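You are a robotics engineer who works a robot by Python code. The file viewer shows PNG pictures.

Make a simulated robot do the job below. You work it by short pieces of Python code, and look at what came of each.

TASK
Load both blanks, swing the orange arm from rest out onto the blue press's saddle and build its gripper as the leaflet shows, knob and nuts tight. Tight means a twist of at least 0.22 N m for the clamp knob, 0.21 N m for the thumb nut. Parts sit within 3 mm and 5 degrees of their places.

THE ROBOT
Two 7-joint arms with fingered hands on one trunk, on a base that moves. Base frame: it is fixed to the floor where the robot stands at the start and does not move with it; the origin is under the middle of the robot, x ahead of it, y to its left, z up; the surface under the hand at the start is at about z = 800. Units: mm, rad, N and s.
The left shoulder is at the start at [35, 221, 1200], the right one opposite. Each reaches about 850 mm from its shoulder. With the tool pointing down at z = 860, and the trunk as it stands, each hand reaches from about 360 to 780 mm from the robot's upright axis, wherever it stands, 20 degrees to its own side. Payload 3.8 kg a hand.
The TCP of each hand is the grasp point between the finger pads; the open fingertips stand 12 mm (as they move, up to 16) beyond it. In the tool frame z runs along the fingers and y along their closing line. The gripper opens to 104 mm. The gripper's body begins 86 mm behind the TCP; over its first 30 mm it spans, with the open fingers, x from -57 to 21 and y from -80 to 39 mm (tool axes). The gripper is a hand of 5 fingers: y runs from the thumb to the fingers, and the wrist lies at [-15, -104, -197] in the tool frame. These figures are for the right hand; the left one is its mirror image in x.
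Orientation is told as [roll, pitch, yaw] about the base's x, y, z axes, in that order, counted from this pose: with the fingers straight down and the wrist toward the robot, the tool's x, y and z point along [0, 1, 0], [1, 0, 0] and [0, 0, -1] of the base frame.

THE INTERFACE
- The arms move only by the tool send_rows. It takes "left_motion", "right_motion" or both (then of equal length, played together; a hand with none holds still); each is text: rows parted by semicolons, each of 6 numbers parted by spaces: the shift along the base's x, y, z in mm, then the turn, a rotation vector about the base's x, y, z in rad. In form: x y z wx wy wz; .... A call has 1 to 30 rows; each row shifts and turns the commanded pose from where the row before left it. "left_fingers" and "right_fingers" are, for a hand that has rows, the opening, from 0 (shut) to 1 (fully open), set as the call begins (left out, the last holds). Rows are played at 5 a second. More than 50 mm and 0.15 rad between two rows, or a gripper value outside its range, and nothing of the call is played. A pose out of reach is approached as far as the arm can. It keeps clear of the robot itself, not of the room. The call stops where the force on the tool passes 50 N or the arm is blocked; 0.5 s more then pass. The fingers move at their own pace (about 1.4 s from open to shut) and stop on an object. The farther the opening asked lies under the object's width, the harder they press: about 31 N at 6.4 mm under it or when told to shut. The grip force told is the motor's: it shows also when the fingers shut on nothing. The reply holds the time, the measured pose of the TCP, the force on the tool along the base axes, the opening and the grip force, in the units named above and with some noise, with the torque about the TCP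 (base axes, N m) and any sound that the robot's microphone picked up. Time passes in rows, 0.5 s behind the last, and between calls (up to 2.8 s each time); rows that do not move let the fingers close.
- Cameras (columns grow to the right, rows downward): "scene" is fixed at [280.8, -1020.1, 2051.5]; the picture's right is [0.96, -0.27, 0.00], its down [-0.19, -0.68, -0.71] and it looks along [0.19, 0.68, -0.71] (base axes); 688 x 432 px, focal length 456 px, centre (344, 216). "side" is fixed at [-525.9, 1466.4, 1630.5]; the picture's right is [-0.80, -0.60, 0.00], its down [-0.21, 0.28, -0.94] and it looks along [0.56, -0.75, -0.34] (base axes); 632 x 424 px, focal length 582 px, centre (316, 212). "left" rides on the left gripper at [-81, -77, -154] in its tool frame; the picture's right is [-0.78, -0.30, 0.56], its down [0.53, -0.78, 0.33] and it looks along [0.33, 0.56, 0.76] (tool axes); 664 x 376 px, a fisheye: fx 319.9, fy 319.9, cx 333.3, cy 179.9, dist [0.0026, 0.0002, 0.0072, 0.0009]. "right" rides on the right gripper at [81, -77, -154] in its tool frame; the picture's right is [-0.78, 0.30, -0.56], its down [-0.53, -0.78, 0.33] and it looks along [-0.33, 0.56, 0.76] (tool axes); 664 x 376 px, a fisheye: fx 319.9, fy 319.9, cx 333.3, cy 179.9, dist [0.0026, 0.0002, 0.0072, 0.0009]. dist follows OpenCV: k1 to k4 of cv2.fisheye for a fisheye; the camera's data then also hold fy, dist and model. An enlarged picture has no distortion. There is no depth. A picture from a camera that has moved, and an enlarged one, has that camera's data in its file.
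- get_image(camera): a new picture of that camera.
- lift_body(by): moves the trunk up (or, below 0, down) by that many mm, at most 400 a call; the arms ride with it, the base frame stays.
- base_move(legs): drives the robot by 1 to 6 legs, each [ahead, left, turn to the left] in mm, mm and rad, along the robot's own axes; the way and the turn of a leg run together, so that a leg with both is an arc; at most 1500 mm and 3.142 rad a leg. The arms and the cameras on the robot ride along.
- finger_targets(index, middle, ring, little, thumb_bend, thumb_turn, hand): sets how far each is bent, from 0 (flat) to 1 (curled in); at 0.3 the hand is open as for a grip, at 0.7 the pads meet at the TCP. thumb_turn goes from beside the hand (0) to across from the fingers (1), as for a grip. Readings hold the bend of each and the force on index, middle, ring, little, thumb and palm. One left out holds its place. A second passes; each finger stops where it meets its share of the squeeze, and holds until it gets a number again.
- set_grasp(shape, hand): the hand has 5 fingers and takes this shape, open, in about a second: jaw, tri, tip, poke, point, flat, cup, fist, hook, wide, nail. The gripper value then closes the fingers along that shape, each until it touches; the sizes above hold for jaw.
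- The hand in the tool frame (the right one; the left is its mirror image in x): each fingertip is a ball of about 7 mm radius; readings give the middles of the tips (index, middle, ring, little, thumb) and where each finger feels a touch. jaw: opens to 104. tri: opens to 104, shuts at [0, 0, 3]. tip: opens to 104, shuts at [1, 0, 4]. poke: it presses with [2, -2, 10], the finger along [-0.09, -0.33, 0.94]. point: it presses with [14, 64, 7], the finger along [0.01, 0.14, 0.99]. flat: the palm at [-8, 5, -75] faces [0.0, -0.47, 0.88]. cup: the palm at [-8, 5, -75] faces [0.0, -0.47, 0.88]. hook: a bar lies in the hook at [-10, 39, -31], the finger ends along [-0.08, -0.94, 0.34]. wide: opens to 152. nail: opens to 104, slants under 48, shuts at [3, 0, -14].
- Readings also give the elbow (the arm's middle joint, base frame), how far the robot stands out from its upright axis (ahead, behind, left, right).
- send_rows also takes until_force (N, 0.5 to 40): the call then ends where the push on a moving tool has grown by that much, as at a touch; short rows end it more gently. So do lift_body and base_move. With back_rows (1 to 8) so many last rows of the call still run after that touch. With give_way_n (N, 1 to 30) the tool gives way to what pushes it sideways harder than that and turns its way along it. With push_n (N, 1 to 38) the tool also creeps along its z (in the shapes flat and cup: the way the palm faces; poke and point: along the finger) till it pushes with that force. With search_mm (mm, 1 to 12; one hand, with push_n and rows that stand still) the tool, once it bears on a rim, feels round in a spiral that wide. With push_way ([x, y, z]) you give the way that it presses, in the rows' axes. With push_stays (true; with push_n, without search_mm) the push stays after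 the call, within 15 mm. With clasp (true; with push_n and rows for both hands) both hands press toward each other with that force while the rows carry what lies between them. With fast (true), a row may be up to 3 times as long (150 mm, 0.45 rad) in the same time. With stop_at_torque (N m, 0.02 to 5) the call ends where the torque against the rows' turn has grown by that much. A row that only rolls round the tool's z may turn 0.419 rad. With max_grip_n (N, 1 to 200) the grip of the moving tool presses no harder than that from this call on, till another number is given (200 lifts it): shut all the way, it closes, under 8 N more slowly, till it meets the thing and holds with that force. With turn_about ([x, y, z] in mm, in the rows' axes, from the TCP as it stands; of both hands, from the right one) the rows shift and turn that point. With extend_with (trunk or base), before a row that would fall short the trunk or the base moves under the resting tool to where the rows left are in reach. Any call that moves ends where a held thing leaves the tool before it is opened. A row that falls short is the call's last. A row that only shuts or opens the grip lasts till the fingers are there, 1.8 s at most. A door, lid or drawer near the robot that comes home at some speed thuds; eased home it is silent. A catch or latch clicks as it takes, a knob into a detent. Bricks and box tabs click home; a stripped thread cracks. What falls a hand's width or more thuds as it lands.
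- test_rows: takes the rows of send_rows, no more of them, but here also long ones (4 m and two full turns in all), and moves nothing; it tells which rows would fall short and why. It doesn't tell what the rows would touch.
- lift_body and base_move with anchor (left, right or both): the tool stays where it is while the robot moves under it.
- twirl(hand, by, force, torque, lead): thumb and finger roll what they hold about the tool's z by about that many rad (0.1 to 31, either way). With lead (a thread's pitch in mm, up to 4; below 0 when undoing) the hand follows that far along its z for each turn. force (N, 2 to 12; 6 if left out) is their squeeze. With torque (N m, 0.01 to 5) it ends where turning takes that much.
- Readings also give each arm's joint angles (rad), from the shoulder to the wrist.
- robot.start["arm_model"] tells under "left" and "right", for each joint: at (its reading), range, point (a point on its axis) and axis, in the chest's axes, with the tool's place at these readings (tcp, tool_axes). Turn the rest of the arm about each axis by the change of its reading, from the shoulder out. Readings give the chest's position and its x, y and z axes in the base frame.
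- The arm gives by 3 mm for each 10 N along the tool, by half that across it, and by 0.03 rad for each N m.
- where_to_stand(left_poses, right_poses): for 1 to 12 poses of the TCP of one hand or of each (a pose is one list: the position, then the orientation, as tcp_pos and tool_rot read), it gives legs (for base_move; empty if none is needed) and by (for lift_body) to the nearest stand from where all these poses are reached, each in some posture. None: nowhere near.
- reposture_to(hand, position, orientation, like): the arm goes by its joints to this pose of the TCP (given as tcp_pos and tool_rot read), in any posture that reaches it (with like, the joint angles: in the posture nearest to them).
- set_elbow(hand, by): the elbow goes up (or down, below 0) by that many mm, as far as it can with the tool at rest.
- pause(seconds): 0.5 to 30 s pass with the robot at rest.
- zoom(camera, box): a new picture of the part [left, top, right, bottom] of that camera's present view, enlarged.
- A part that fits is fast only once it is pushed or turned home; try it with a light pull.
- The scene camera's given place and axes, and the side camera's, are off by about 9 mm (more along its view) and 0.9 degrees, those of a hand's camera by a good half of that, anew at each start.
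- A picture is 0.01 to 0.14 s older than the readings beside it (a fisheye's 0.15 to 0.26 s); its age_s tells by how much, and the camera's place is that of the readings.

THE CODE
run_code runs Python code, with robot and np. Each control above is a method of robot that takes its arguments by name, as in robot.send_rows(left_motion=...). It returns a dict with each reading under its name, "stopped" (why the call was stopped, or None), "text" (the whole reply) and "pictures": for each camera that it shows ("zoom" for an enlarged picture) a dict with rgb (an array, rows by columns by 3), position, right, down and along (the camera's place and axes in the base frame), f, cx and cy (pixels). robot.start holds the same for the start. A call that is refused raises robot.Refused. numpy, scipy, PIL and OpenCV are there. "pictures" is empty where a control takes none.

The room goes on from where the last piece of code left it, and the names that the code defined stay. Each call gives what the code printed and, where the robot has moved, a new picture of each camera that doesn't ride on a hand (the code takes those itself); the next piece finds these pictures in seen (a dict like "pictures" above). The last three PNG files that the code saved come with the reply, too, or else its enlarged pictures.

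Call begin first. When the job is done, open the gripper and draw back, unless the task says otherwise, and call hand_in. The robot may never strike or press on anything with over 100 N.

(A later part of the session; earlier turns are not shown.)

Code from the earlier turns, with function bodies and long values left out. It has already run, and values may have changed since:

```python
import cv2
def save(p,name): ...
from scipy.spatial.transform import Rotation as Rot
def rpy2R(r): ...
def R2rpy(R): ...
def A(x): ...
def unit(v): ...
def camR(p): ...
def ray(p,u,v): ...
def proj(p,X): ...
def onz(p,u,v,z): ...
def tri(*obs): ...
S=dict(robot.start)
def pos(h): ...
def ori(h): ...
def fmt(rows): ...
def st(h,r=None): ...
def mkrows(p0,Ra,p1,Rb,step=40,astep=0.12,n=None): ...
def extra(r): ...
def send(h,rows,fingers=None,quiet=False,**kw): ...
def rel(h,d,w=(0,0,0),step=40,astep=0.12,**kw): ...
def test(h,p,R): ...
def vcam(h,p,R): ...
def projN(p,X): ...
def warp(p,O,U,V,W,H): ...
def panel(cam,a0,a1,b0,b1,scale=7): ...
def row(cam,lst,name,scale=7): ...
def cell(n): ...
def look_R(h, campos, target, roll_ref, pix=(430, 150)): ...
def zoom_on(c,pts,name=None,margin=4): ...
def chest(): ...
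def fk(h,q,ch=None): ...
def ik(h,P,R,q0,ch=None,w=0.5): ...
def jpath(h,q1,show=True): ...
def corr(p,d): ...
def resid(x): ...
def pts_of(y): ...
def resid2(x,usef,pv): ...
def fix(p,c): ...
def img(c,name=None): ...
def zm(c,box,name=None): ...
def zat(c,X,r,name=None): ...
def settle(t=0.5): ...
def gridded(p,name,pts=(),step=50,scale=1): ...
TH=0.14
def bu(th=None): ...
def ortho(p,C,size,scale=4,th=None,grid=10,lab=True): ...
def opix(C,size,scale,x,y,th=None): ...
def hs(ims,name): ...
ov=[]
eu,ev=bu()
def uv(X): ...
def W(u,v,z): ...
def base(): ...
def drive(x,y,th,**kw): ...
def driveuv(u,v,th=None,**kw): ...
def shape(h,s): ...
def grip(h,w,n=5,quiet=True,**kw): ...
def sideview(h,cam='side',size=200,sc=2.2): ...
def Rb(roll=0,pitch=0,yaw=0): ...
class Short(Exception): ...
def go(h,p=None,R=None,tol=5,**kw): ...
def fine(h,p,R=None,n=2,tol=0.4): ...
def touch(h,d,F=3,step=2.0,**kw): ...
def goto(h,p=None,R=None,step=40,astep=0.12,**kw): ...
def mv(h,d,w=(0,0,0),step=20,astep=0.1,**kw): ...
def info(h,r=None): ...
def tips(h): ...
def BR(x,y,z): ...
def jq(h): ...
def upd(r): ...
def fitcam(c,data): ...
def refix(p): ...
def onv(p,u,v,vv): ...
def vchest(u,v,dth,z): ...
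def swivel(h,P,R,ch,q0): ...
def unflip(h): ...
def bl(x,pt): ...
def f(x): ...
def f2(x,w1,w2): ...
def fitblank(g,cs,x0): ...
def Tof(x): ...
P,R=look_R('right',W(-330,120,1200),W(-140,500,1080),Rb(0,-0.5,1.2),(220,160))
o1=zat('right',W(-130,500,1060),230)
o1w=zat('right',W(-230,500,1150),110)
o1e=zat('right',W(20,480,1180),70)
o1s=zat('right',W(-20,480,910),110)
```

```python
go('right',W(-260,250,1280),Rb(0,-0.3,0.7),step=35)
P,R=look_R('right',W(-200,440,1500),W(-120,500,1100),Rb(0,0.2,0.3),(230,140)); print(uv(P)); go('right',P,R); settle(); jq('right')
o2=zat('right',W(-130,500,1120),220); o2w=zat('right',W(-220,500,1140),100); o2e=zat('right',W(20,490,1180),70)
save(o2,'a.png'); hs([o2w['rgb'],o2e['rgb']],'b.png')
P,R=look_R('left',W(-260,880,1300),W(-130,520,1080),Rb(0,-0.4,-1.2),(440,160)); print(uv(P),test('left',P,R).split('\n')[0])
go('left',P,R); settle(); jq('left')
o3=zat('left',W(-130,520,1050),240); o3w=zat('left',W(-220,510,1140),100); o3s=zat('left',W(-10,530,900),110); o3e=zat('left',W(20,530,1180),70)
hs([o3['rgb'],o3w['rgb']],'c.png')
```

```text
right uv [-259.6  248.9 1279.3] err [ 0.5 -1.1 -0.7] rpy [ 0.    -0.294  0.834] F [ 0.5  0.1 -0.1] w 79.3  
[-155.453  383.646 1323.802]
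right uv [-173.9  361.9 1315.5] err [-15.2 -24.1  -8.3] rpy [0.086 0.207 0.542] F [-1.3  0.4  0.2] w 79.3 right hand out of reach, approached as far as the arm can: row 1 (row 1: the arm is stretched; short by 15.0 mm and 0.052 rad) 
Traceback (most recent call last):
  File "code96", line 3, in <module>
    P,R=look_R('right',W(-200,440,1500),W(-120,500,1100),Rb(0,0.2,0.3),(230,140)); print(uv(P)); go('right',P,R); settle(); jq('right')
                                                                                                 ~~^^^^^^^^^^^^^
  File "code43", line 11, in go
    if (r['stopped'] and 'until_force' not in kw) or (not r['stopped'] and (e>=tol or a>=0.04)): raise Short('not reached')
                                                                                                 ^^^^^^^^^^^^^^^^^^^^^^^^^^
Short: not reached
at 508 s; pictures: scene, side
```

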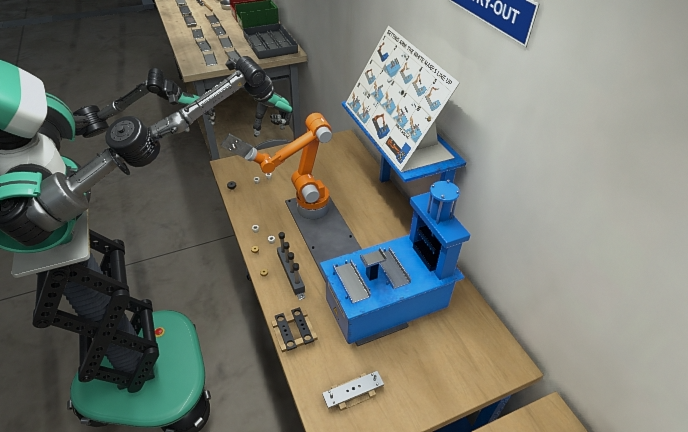

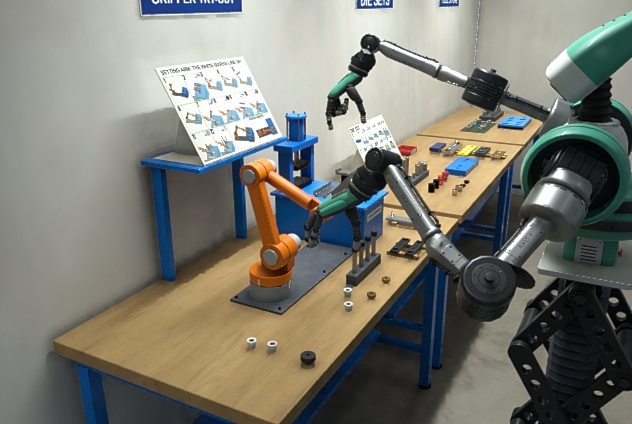

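```python
settle(); jq('right')
o2=zat('right',W(-130,500,1120),200); o2w=zat('right',W(-220,500,1140),100); o2e=zat('right',W(20,490,1180),70)
save(o2,'a.png'); hs([o2w['rgb'],o2e['rgb']],'b.png')
P,R=look_R('left',W(-300,880,1300),W(-130,520,1080),Rb(0,-0.4,-1.2),(440,160)); t=test('left',P,R).split('\n')[0]; print(uv(P),t)
if t.startswith('every'):
    go('left',P,R); settle(); jq('left')
    o3=zat('left',W(-130,520,1050),240); o3w=zat('left',W(-220,510,1140),100); o3s=zat('left',W(-10,530,900),110); o3e=zat('left',W(20,530,1180),70)
    hs([o3['rgb'],o3w['rgb']],'c.png')
```

```text
right q [1.93, -0.119, -1.326, 0.073, 1.546, -1.508, -0.141] elbow uv [-529.  274. 1421.] chest [-836.  432. 1315.]
[-165.838  776.382 1213.571] left hand would fall short: row 10 (row 10: the arm is stretched; short by 11.0 mm and 0.07 rad; no clear posture reaches the last pose from here; it does with the base 100.0 mm ahead and 0.0 to the left; it does with the tool turned by [0.471, -0.087, 0.209] rad about the base axes; with extend_with the robot looks for a place from which the rows are in reach)
at 509 s; pictures: scene, side, a.png, b.png
```

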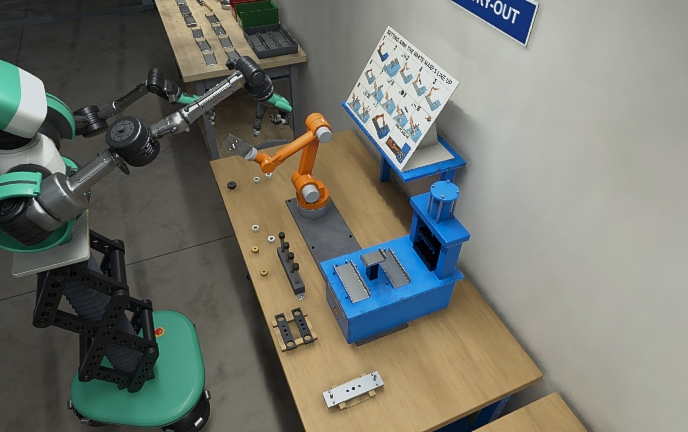

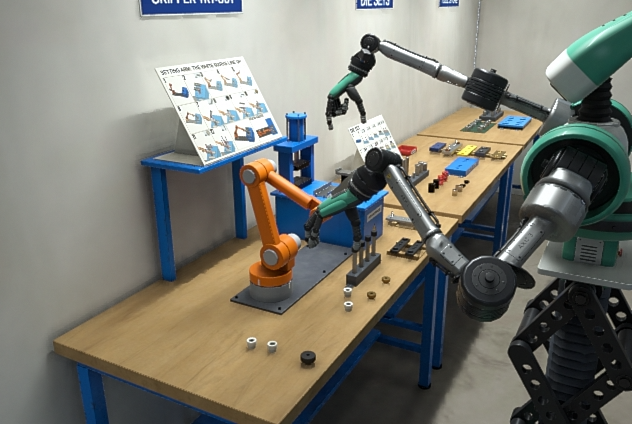

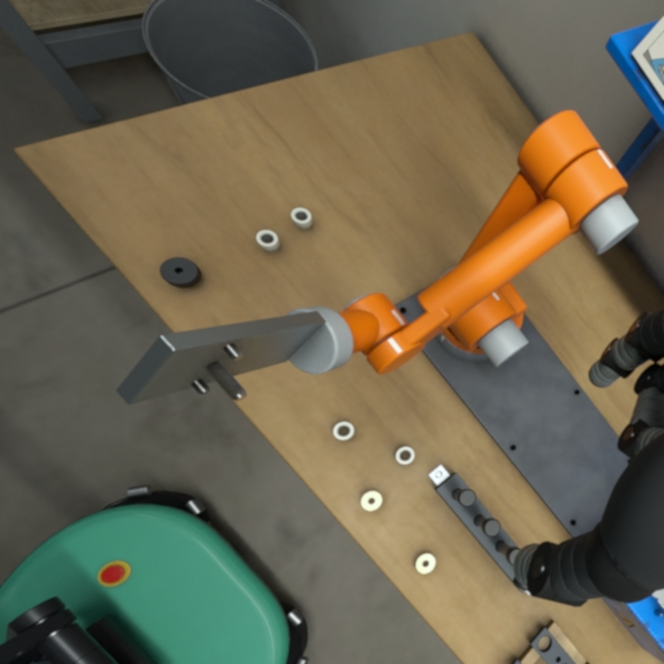

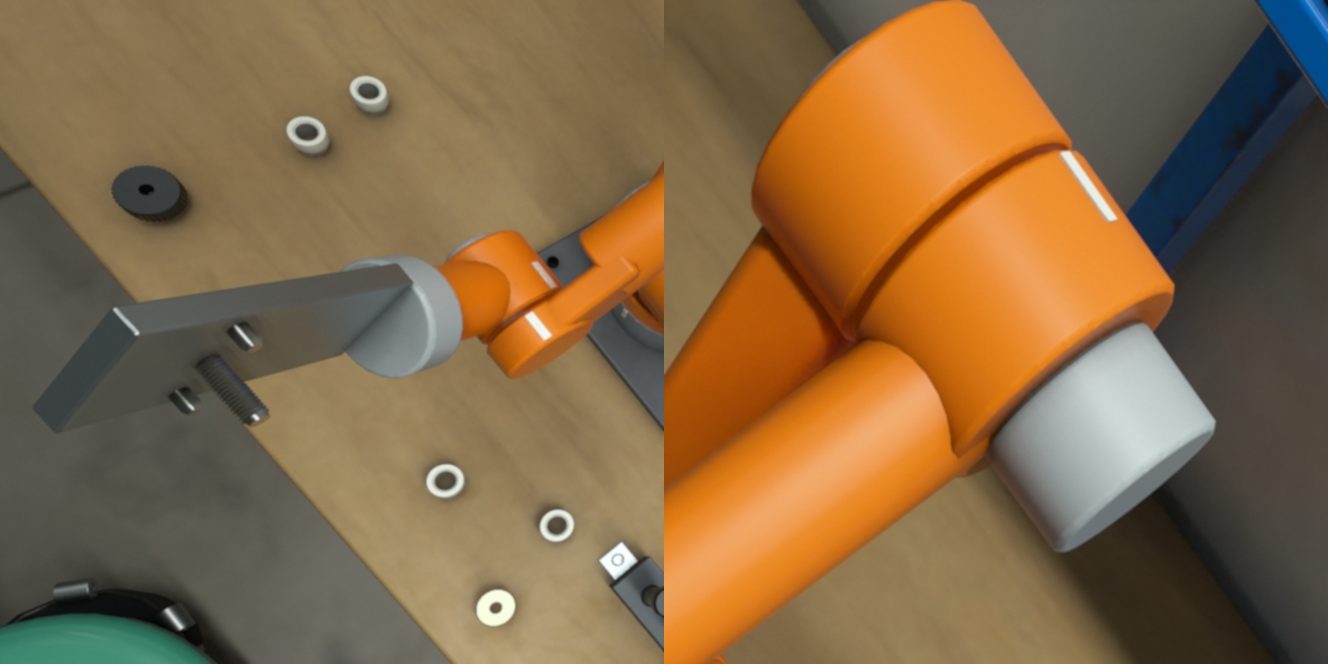

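```python
go('right',W(-300,230,1250),Rb(0,-0.2,0.3),step=35)
P,R=look_R('left',W(-380,840,1270),W(-130,520,1080),Rb(0,-0.4,-1.0),(440,160)); t=test('left',P,R).split('\n')[0]; print(uv(P),t)
if t.startswith('every'):
    go('left',P,R); settle(); jq('left')
    o3=zat('left',W(-130,520,1050),240); o3w=zat('left',W(-220,510,1140),100); o3s=zat('left',W(-10,530,900),110); o3e=zat('left',W(20,530,1180),70)
    save(o3,'a.png'); hs([o3s['rgb'],o3e['rgb']],'b.png'); save(o3w,'c.png')
```

```text
right uv [-300.   230.8 1249.5] err [-0.1  0.8 -0.5] rpy [-0.006 -0.19   0.445] F [ 0.   0.2 -0.4] w 79.3  
[-222.718  763.904 1194.648] every row is in reach
left uv [-223.4  762.5 1195.9] err [-0.5 -1.5  1.3] rpy [ 0.054 -0.636 -0.843] F [0.3 1.1 0.1] w 80.1  
   left q [0.764, 0.686, 0.021, 1.215, 1.67, -1.393, -1.056] elbow uv [-621.  839. 1172.] chest [-835.  432. 1316.]
at 515 s; pictures: scene, side, a.png, b.png, c.png
```

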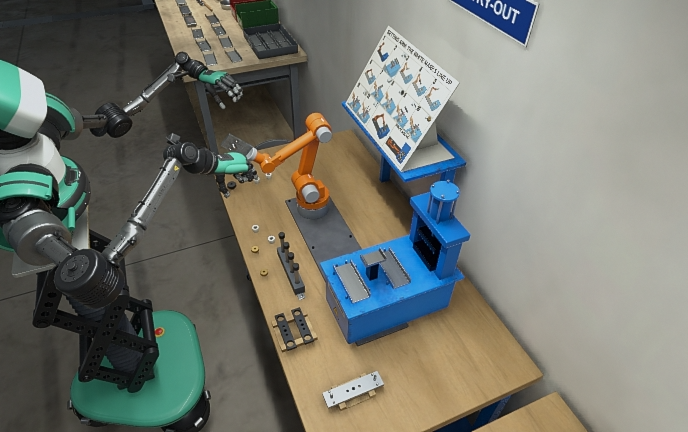

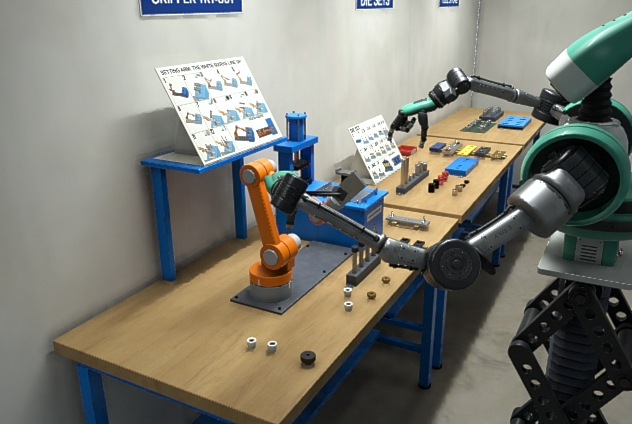

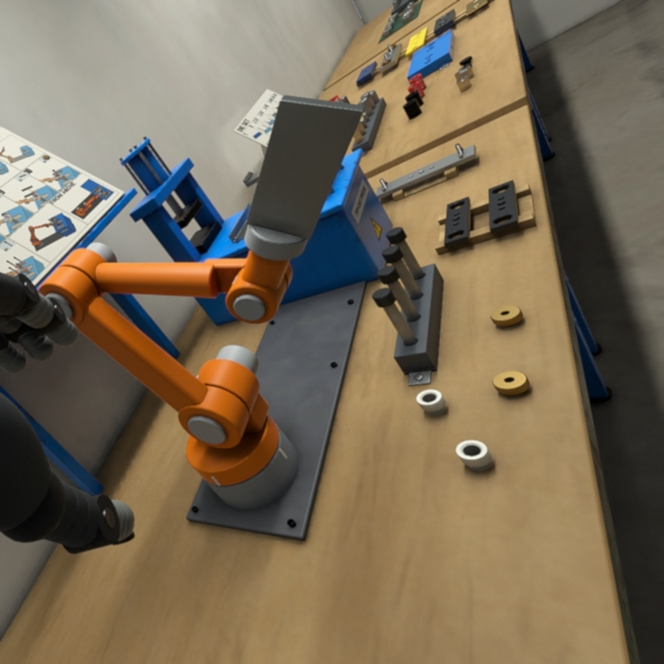

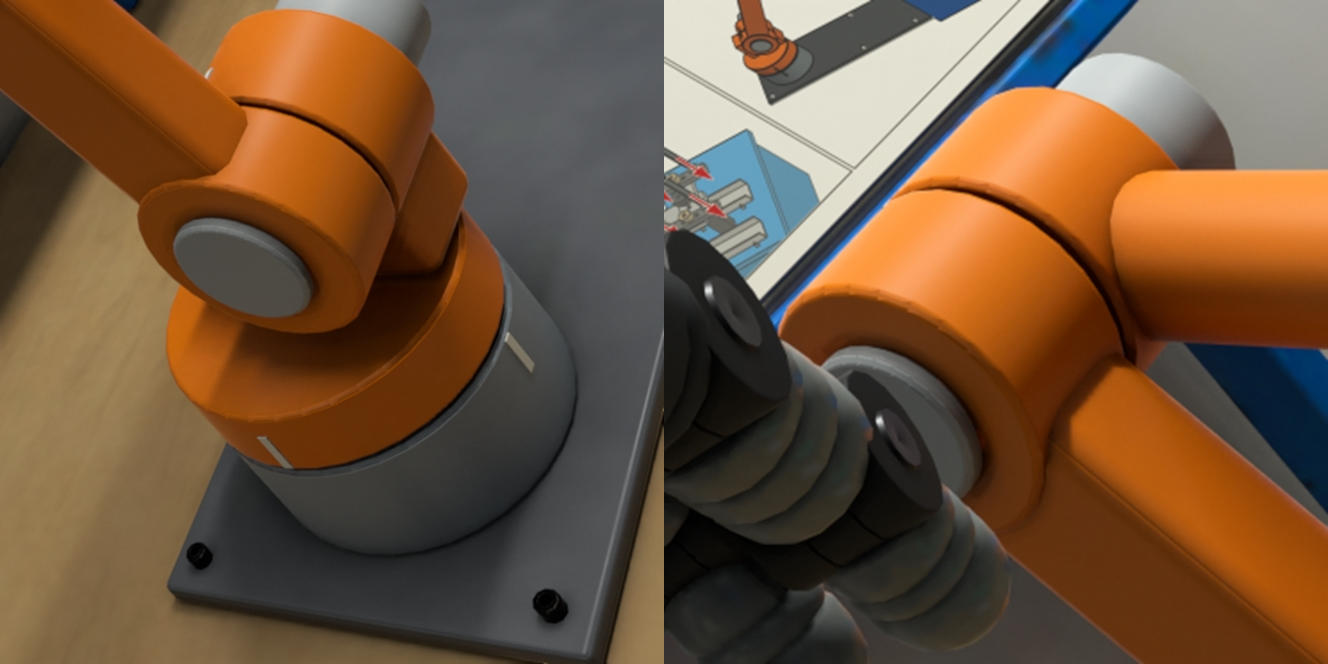

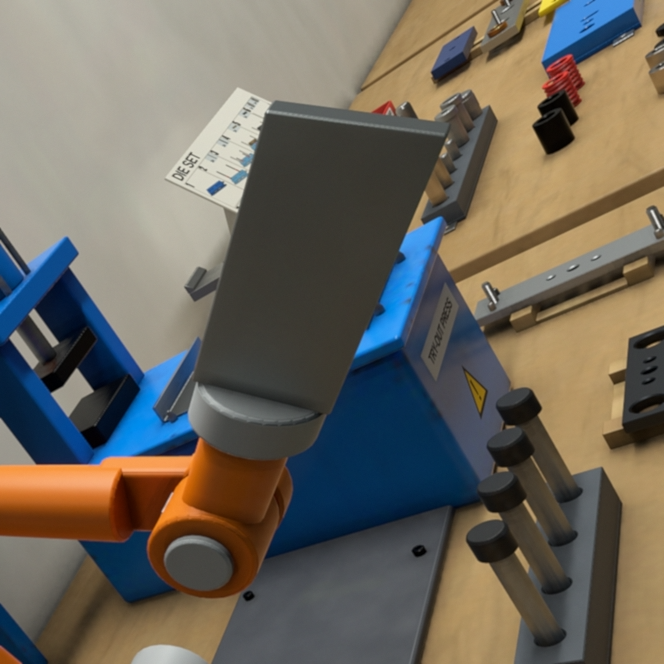

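```python
O={}
def T(n,*o):
    X,e=tri(*o); O[n]=uv(X); print(n,uv(X).round(1),e); return X
T('tip1 face',(o1w,275,141),(o2w,57,433),(o3w,449,124))
T('tip2 face',(o1w,416,141),(o2w,137,333),(o3w,273,101))
T('tip1 back',(o2w,34,407),(o3w,446,135)); T('tip2 back',(o2w,114,308),(o3w,267,112))
T('root2 face',(o1w,467,383),(o2w,412,283)); T('root2 back',(o2w,397,264),(o3w,196,381))
T('stud',(o1w,377,241),(o2w,256,417)); T('dowel up',(o1w,420,229),(o2w,250,344)); T('dowel low',(o1w,320,235),(o2w,189,407))
T('wrist cap R',(o1w,460,566),(o2w,539,350),(ov[0],438,281),(ov[1],389,280))
sd=zm('side',[225,150,385,310]); sdo=dict(sd)
T('wrist cap L',(o3w,198,564),(sd,345,178)); T('shoulder cap L',(o3s,241,270),(sd,224,285)); T('elbow cap L',(o3,57,309),(sd,168,71))
T('shoulder cap R',(o1s,451,300),(o2,516,357),(ov[0],519,410),(ov[1],516,419)); T('elbow cap R',(o2e,474,485),(ov[0],647,279),(ov[1],622,252))
T('base mark top',(o3s,510,335),(o1s,173,301)); T('turret mark bottom',(o3s,288,467),(sd,194,359))
T('screwA',(o3s,551,604),(o1s,64,243)); T('screwB',(o3s,200,553),(sd,135,388))
```

```text
tip1 face [-306.3  512.5 1192.3] [1.0, 0.5, 1.1]
tip2 face [-271.8  513.2 1226.8] [0.8, 0.3, 0.9]
tip1 back [-306.5  521.8 1191.3] [0.3, 0.3]
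tip2 back [-271.9  521.9 1225.7] [0.5, 0.5]
root2 face [-205.9  512.5 1159.9] [0.3, 0.3]
root2 back [-205.8  522.1 1158.2] [0.0, 0.0]
stud [-268.4  489.8 1187.9] [0.4, 0.4]
dowel up [-256.   505.7 1201.6] [0.1, 0.1]
dowel low [-281.6  506.4 1175.6] [0.4, 0.4]
wrist cap R [-171.7  478.9 1089.2] [0.5, 3.1, 1.8, 1.2]
wrist cap L [-175.7  544.6 1093.4] [0.7, 0.7]
shoulder cap L [-35.2 560.8 952.5] [0.3, 0.3]
elbow cap L [  18.2  568.5 1185. ] [0.9, 0.9]
shoulder cap R [-36.7 424.8 958.5] [3.3, 4.2, 4.2, 2.4]
elbow cap R [  29.2  448.  1182.4] [1.2, 1.4, 0.5]
base mark top [-67.9 513.6 859.3] [0.1, 0.1]
turret mark bottom [ -3.2 578.3 864.9] [0.7, 0.7]
screwA [-78.5 588.8 814.6] [0.0, 0.0]
screwB [ 70.4 589.2 815.7] [0.3, 0.3]
at 515 s; pictures: 717_zoom.png
```

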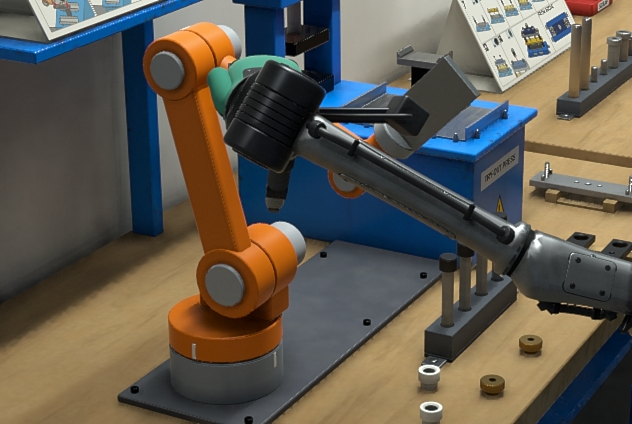

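```python
go('left',BR(430,480,1230),Rb(0,-0.2,-0.7),step=35); jq('left')
go('right',BR(470,-300,1150),Rb(0,-0.1,0.2),step=35); jq('right')
r=upd(robot.lift_body(by=60)); print(S['chest position'],S['trunk travel left (down, up)'])
shape('left','jaw'); grip('left',66,4)
driveuv(-700,270,TH); info('left'); jq('left'); info('right')
AX=A([-2,513.])
def turret_pose(th,z=1200,off=0):
    c,s_=np.cos(th),np.sin(th); Rz=A([[c,-s_],[s_,c]])
    yaw=-np.pi/2+0.2+th*(np.pi/2-0.3)/(np.pi/2)
    ball=AX+Rz@A([-275,9+7+off])
    R=Rb(0,0,yaw); return W(ball[0],ball[1],z-3)-R@A([0,-40,3.]),R
P0,R0_=turret_pose(0,1290,12)
rows=mkrows(pos('left'),ori('left'),P0,R0_,n=3); pp,RR=P0,R0_
for th in np.linspace(0,np.pi/2,10):
    P_,R_=turret_pose(th); rows.append(np.r_[P_-pp,Rot.from_matrix(R_@RR.T).as_rotvec()]); pp,RR=P_,R_
print(robot.test_rows(left_motion=fmt(rows))['text']); tips('left')
```

```text
left uv [-382.1  913.4 1230.9] err [-0.3 -0.7  0.9] rpy [-0.006 -0.199 -0.559] F [ 0.7 -0.7  0.1] w 80.1  
   left q [0.354, 1.114, 0.408, 1.531, 1.642, -1.658, -0.702] elbow uv [-727.  923. 1212.] chest [-835.  432. 1316.]
right uv [-344.6  135.7 1152.8] err [-1.6  1.6  2.8] rpy [ 0.004 -0.108  0.344] F [1.  0.4 0. ] w 79.3  
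   right q [1.513, 1.497, -1.424, 2.136, 1.251, -0.962, 0.539] elbow uv [-741.  -81. 1314.] chest [-835.  433. 1316.]
[-286.2, 96.8, 1374.8] [-445.0, 11.0]
base [-124.8    -46.5      0.139] uv [-699.147  268.69     0.   ]  None
left uv [-266.9  750.2 1289.2] rpy [-0.006 -0.197 -0.559] F [-0.1  0.8  0.3] M [ 0.    0.03 -0.02] w 65.0 g 0.2 ff [0.1, 0.1, 0.1, 0.1, 0.1, 0.0] 
   left q [0.44, 1.033, 0.396, 1.508, 1.545, -1.73, -0.71] elbow uv [-605.  745. 1261.] chest [-727.  267. 1374.]
right uv [-230.4  -29.9 1211.4] rpy [ 0.007 -0.105  0.334] F [-0.1 -0.8  0.4] M [0.   0.   0.01] w 79.3 g 0.1 ff [0.0, 0.0, 0.0, 0.1, 0.1, 0.0] 
left hand would fall short: row 13 (row 13: the arm is stretched; short by 23.0 mm and 0.07 rad; no clear posture reaches the last pose from here; it does with the base 100.0 mm ahead and 0.0 to the left; it does with the tool turned by [0.017, -0.524, 0.0] rad about the base axes; with extend_with the robot looks for a place from which the rows are in reach)
left fingertips at the last pose, as now bent (base frame): [[633.0, 15.0, 1196.0], [632.0, 32.0, 1196.0], [633.0, 48.0, 1201.0], [634.0, 64.0, 1213.0], [552.0, 18.0, 1197.0]]
  tips [[-6.0, 39.3, 3.6], [11.2, 39.7, 4.0], [27.7, 41.1, 0.6], [43.7, 43.0, -11.7], [0.6, -41.6, 3.0]] touch None
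at 525 s; pictures: scene, side
```

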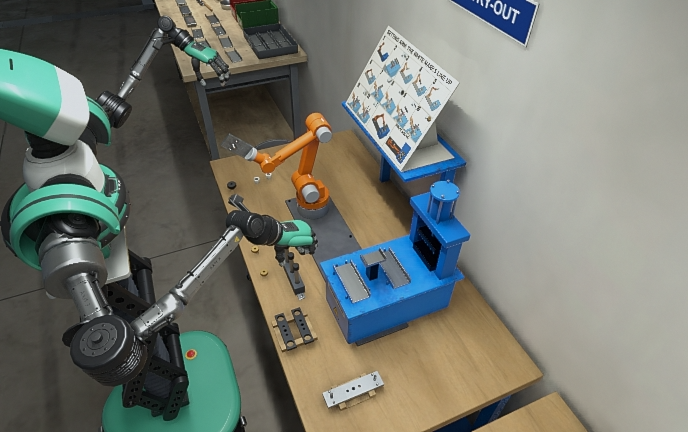

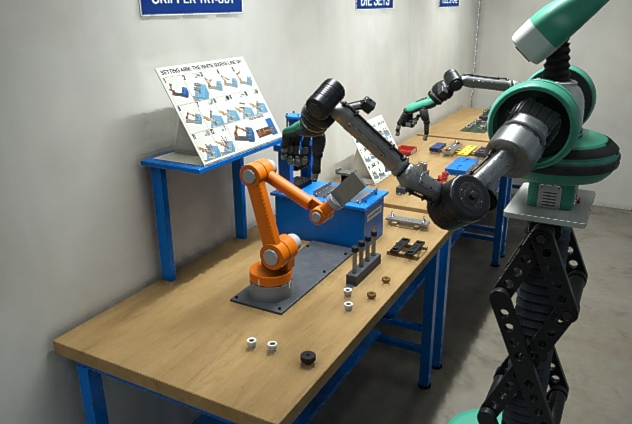

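```python
driveuv(-645,235,TH); info('left'); jq('left')
P0,R0_=turret_pose(0,1290,10); go('left',P0,R0_,step=25); jq('left')
P1,R1_=turret_pose(0,1200,10); r=touch('left',P1-pos('left'),3,step=4); settle(); info('left'); jq('left')
pp,RR=pos('left'),ori('left'); rows=[]
for th in np.linspace(0,np.pi/2,10):
    P_,R_=turret_pose(th); rows.append(np.r_[P_-pp,Rot.from_matrix(R_@RR.T).as_rotvec()]); pp,RR=P_,R_
print(robot.test_rows(left_motion=fmt(rows))['text'].split('\n')[0])
img('left','l.png'); zm('scene',[205,90,345,230],'a.png')
```

```text
base [-66.5   -74.      0.141] uv [-645.254  233.324    0.   ]  None
left uv [-212.8  717.5 1289.6] rpy [-0.006 -0.197 -0.559] F [0.1 0.  0.4] M [0.   0.01 0.03] w 65.0 g 0.1 ff [0.0, 0.0, 0.0, 0.1, 0.0, 0.1] 
   left q [0.44, 1.033, 0.396, 1.508, 1.545, -1.73, -0.71] elbow uv [-548.  712. 1259.] chest [-672.  235. 1374.]
left uv [-269.5  500.5 1289.1] err [-0.5  0.6 -0.9] rpy [ 0.003  0.001 -1.23 ] F [-0.6  0.9  0.3] w 65.0  
   left q [0.723, 1.056, -0.168, 1.934, 1.847, -1.773, -0.632] elbow uv [-511.  709. 1280.] chest [-672.  235. 1373.]
left touch uv [-269.4  499.2 1198.1] F [ 0.4 -0.3  1. ] M [-0.01  0.02  0.01] ff [0.0, 0.1, 0.1, 0.0, 0.0, 0.1] None 
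left uv [-269.4  499.2 1198.2] rpy [ 0.003  0.001 -1.23 ] F [ 0.1  0.  -0.3] M [-0.02 -0.02 -0.03] w 65.0 g 0.0 ff [0.0, 0.0, 0.1, 0.0, 0.1, 0.0] 
   left q [0.387, 1.084, -0.087, 1.997, 1.752, -1.6, -0.775] elbow uv [-552.  720. 1255.] chest [-672.  235. 1373.]
every row is in reach
at 535 s; pictures: scene, side, l.png, a.png
```

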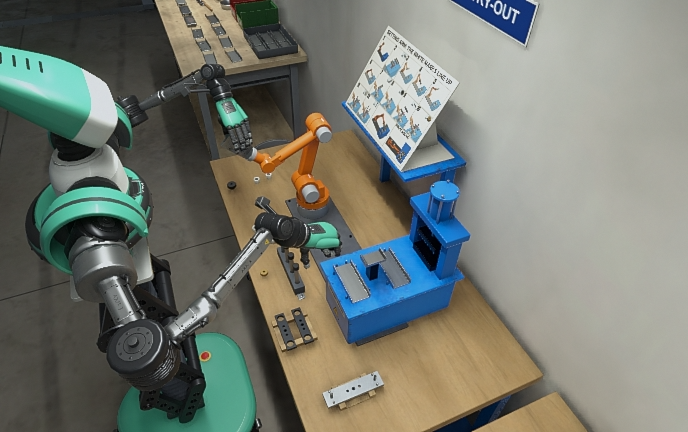

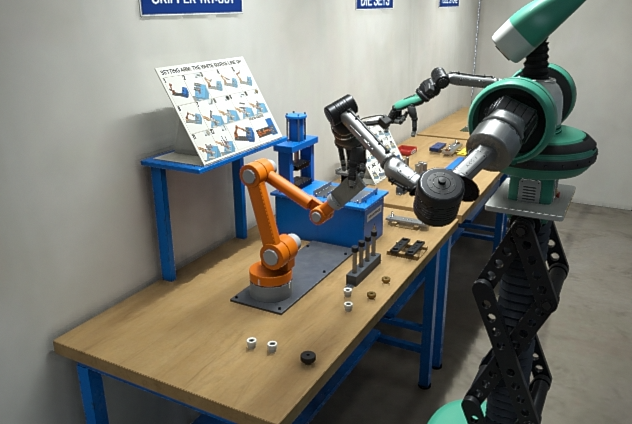

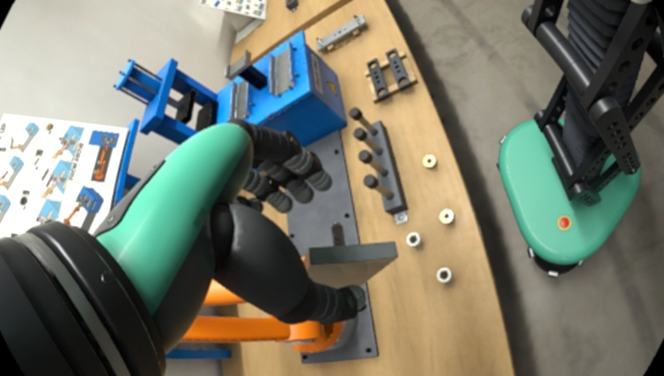

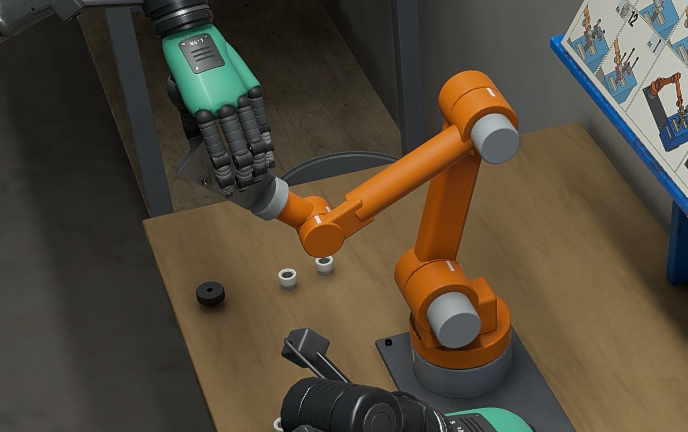

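```python
def path(h,poses,**kw):
    pp,RR=pos(h),ori(h); rows=[]
    for P_,R_ in poses:
        rows.append(np.r_[P_-pp,Rot.from_matrix(R_@RR.T).as_rotvec()]); pp,RR=P_,R_
    r=send(h,rows,quiet=True,**kw); info(h,r); return r
r=path('left',[turret_pose(t) for t in np.linspace(-0.03,0.1,8)],until_force=20); tips('left')
if not r['stopped']: r=path('left',[turret_pose(t) for t in np.linspace(0.115,0.26,9)],until_force=15); tips('left')
img('left','l.png'); zm('scene',[205,90,345,230],'a.png')
```

```text
left uv [-265.4  465.8 1201.9] rpy [-0.008 -0.005 -1.15 ] F [-1.3  4.5  0.9] M [ 0.04  0.02 -0.05] w 65.8 g 0.0 ff [0.0, 0.0, 0.0, 0.0, 4.2, 0.1] 
  tips [[-6.0, 39.3, 3.6], [11.2, 39.7, 4.0], [27.3, 41.6, 0.7], [43.7, 43.0, -11.7], [0.6, -41.6, 3.0]] touch [None, None, None, None, [-1.4, -35.2, 3.2]]
left uv [-256.9  421.4 1198.6] rpy [ 0.005  0.007 -1.025] F [-0.8  4.2  1.7] M [ 0.04  0.03 -0.05] w 65.4 g 0.0 ff [0.0, 0.0, 0.1, 0.1, 4.3, 0.0] 
  tips [[-6.0, 39.3, 3.6], [11.2, 39.7, 4.0], [26.8, 39.7, 0.1], [43.7, 43.0, -11.7], [0.6, -41.6, 3.0]] touch [None, None, None, None, [0.6, -34.8, 2.1]]
at 539 s; pictures: scene, side, l.png, a.png
```

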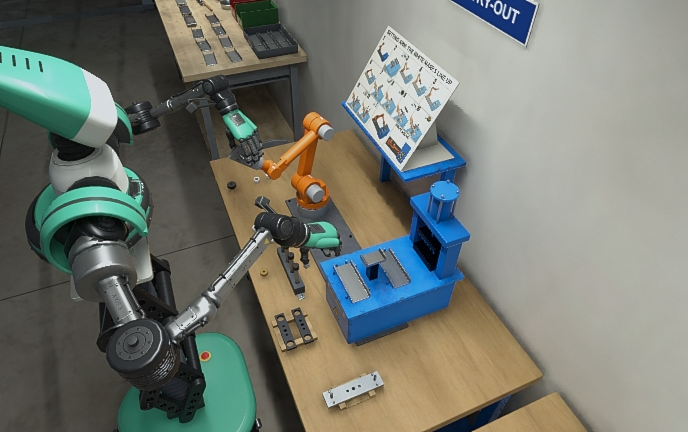

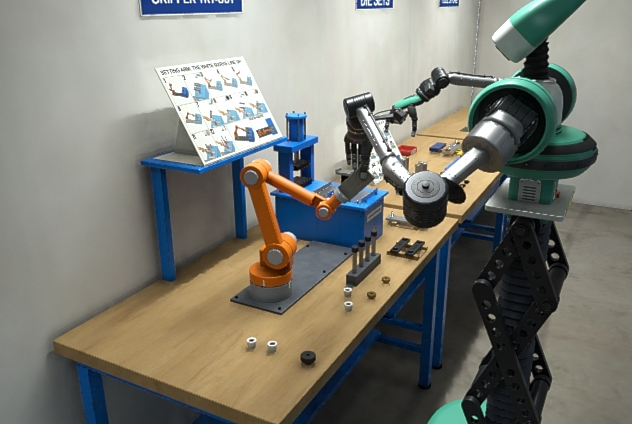

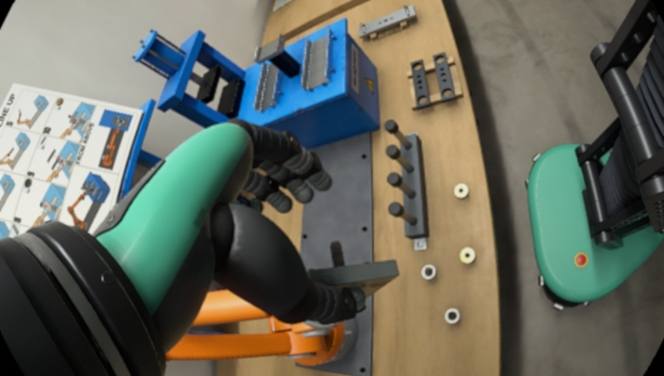

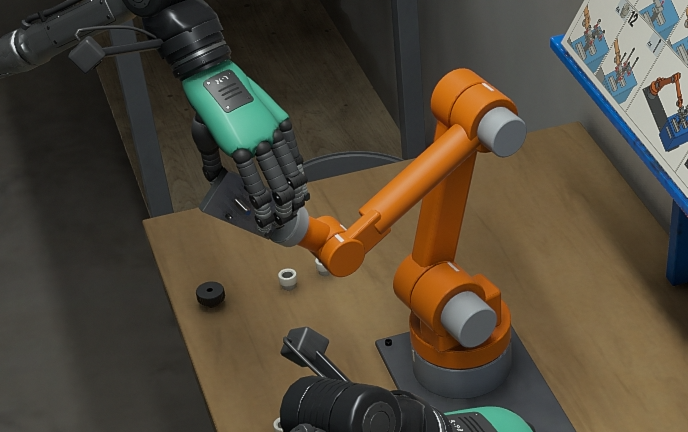

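```python
r=path('left',[turret_pose(t) for t in np.linspace(0.29,0.9,22)],until_force=10); tips('left')
if not r['stopped']: r=path('left',[turret_pose(t) for t in np.linspace(0.93,1.45,20)],until_force=10); tips('left')
jq('left'); settle()
img('left','l.png'); m1=zat('side',W(-66,513,860),45,'a.png'); zm('scene',[235,90,375,230],'b.png')
```

```text
left uv [-155.4  284.1 1201.2] rpy [ 0.002 -0.003 -0.502] F [-2.8  1.4 -0.3] M [-0.03  0.03 -0.05] w 65.4 g 0.0 ff [0.0, 0.1, 0.1, 0.0, 4.2, 0.0] 
  tips [[-6.0, 39.3, 3.6], [11.2, 39.7, 4.0], [26.5, 40.8, -0.1], [43.7, 43.0, -11.7], [0.6, -41.6, 3.0]] touch [None, None, None, None, [-0.1, -34.7, 3.0]]
left uv [ -12.1  233.2 1200.6] rpy [ 0.     0.003 -0.052] F [-4.6  0.8 -0.4] M [ 0.01  0.   -0.03] w 66.0 g 0.1 ff [0.0, 0.1, 0.1, 0.0, 4.3, 0.1] 
  tips [[-6.0, 39.3, 3.6], [11.2, 39.7, 4.0], [26.5, 40.8, -0.1], [43.7, 43.0, -11.7], [0.6, -41.6, 3.0]] touch [None, None, None, None, [-0.4, -34.7, 3.0]]
   left q [1.201, 0.086, -0.831, 1.124, 0.553, -1.414, 0.515] elbow uv [-353.  463. 1285.] chest [-674.  237. 1373.]
at 554 s; pictures: scene, side, l.png, a.png, b.png
```

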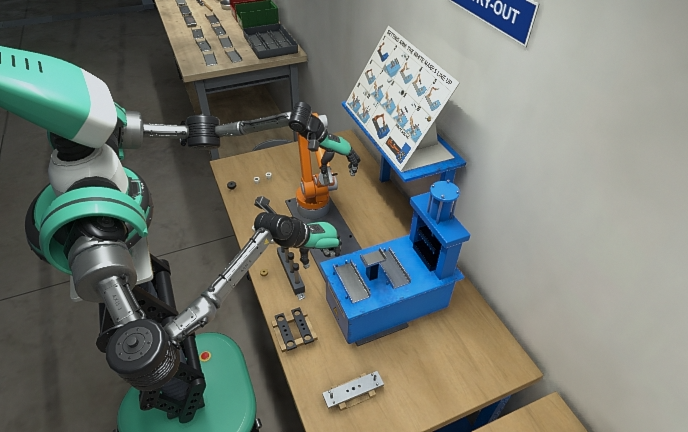

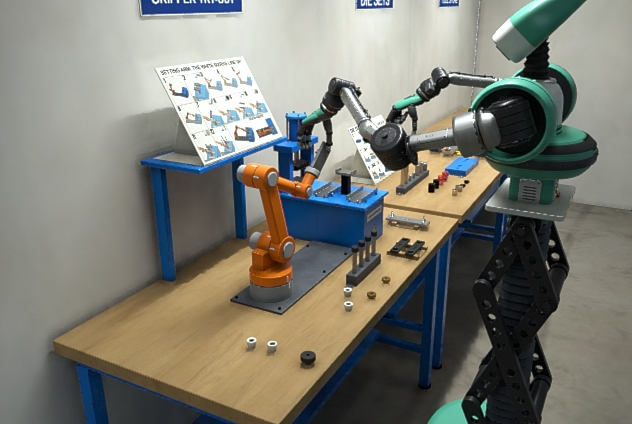

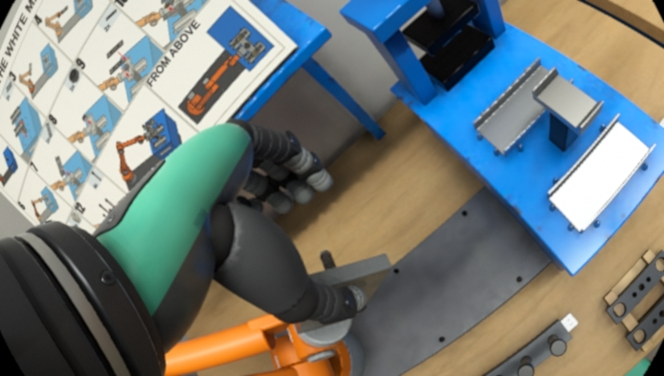

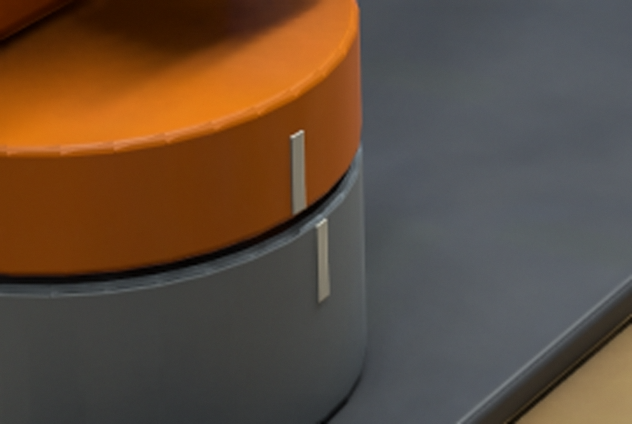

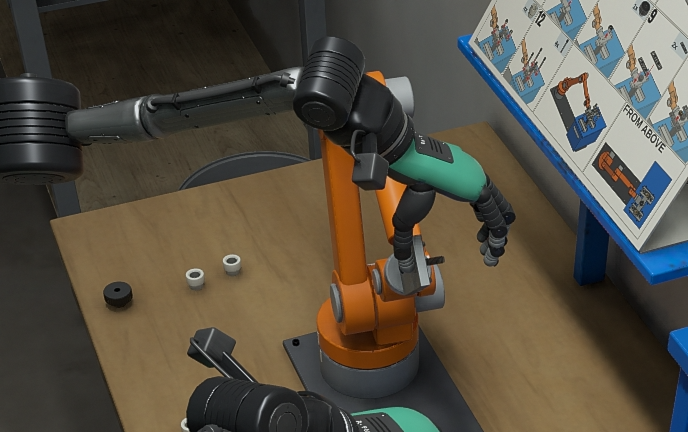

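```python
r=path('left',[turret_pose(t) for t in np.linspace(1.46,1.545,12)],until_force=4); print(r['stopped'])
P,R=look_R('right',W(-420,230,1150),W(-66,513,860),Rb(0,-0.3,0.7),(220,130)); t=test('right',P,R).split('\n')[0]; print(uv(P),R2rpy(R),t)
if t.startswith('every'): go('right',P,R,step=30); settle(); jq('right')
def unroll(p,c,ax,r,ref,span=0.5,hl=25,sc=8):
    # image of a cylinder surface: x = angle, y = along the axis
    ax=unit(ax); e1=unit(A(ref)-ax*(A(ref)@ax)); e2=np.cross(ax,e1)
    a=np.linspace(-span,span,int(2*span*r*sc)); hgt=np.linspace(hl,-hl,int(2*hl*sc)); aa,hh=np.meshgrid(a,hgt)
    X=A(c)+hh[...,None]*ax+r*(np.cos(aa)[...,None]*e1+np.sin(aa)[...,None]*e2)
    u,v=projN(p,X); im=cv2.remap(np.asarray(p['rgb']).astype(np.uint8),u.astype(np.float32),v.astype(np.float32),cv2.INTER_CUBIC)
    for d in range(-int(np.degrees(span)),int(np.degrees(span))+1):
        x=int(round((np.radians(d)+span)*r*sc)); cv2.line(im,(x,0),(x,12 if d%5==0 else 5),(255,0,255),1)
    return im
m2=zat('right',W(-66,513,860),45,'a.png'); m1=zat('side',W(-66,513,860),45)
hs([unroll(m2,W(-2,513,862),[0,0,1],65.5,-eu,0.4),unroll(m1,W(-2,513,862),[0,0,1],65.5,-eu,0.4)],'b.png')
```

```text
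left uv [  14.4  231.7 1199.5] rpy [ 0.    -0.003  0.016] F [-4.8 -0.9 -1.3] M [0.03 0.05 0.03] w 65.9 g 0.1 ff [0.1, 0.0, 0.0, 0.0, 4.3, 0.1] 
None
[-261.031  243.535 1046.31 ] [-0.038 -0.44   0.8  ] every row is in reach
right uv [-261.5  243.  1046. ] err [-0.3 -0.6 -0.3] rpy [-0.04  -0.44   0.798] F [-0.8  0.   0.2] w 79.3  
   right q [0.513, 0.815, -1.203, 2.238, -0.058, -0.815, 0.925] elbow uv [-516. -178. 1189.] chest [-673.  236. 1375.]
at 561 s; pictures: scene, side, a.png, b.png
```

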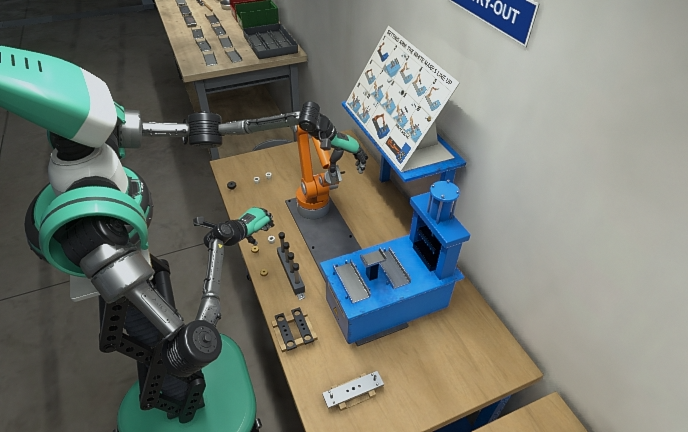

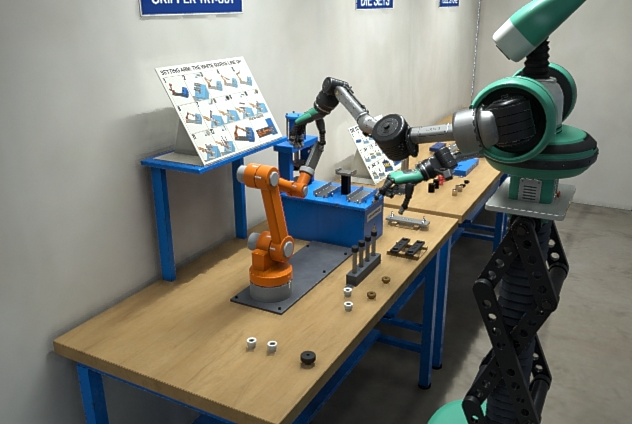

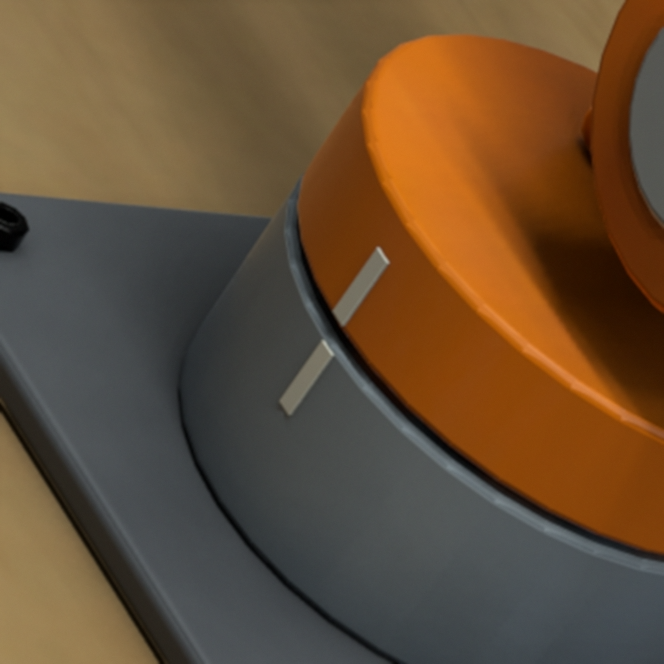

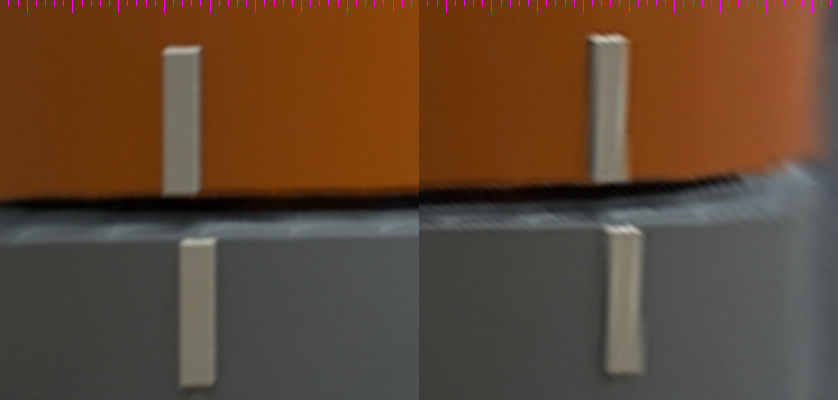

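```python
def tmarks(name='b.png'):
    m2=zat('right',W(-66,513,860),45); m1=zat('side',W(-66,513,860),45)
    ims=[unroll(m,W(-2,513,862),[0,0,1],65.5,-eu,0.2,25,14) for m in(m2,m1)]
    out=[]
    for im in ims:
        b=im[...,2].astype(float); g=im.astype(float).mean(2)
        def cen(y0,y1,ch):
            pr=ch[y0:y1].mean(0); pr=pr-np.median(pr); w=(pr>pr.max()*0.5)*1.0; return (w*np.arange(len(w))).sum()/w.sum()
        out.append(np.degrees((cen(450,600,im[...,0].astype(float))-cen(130,280,b))/14/65.5))
    print('turret still to go (deg)',np.round(out,2)); hs(ims,name); return np.mean(out)
tmarks()
r=touch('left',eu*6.5,3,step=0.7); settle(); d=tmarks()
```

```text
turret still to go (deg) [1.72 1.69]
left touch uv [  20.7  231.3 1199.3] F [-4.5 -0.3  0.4] M [-0.04  0.01  0.02] ff [0.0, 0.0, 0.0, 0.1, 4.4, 0.0] None 
turret still to go (deg) [0.81 0.78]
at 564 s; pictures: scene, side, b.png
```

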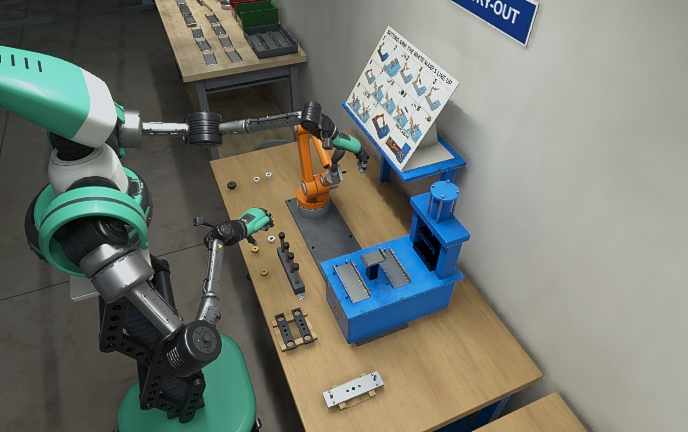

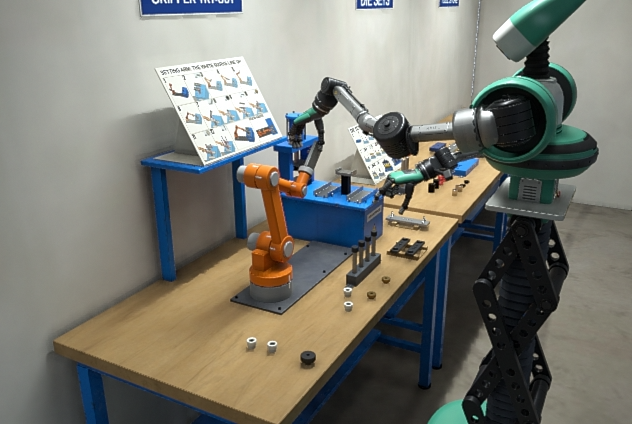

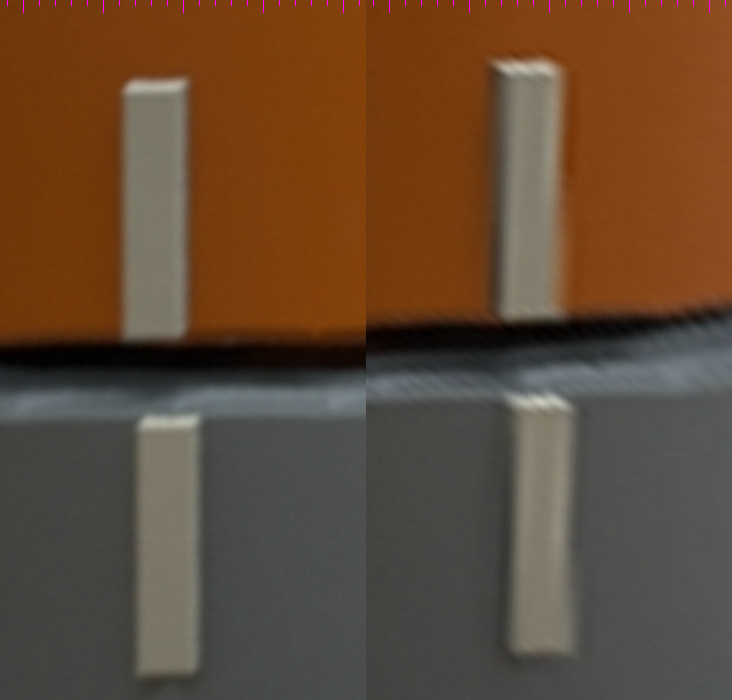

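```python
for k in range(4):
    if d<0.08: break
    r=touch('left',eu*max(np.radians(d)*275*0.85,0.6),3,step=0.5); settle(1); info('left'); d=tmarks()
    if r['stopped']: break
```

```text
left touch uv [  25.8  232.1 1198.9] F [-5.2 -1.3 -0.5] M [-0.01  0.01  0.06] ff [0.0, 0.1, 0.0, 0.1, 4.6, 0.1] None 
left uv [  23.1  230.6 1199.5] rpy [ 0.    -0.005  0.018] F [-4.7 -1.5  0.6] M [-0.02  0.07  0.06] w 70.1 g 0.1 ff [0.1, 0.0, 0.0, 0.0, 4.8, 0.0] 
turret still to go (deg) [-0.06 -0.03]
at 567 s; pictures: scene, side, b.png
```

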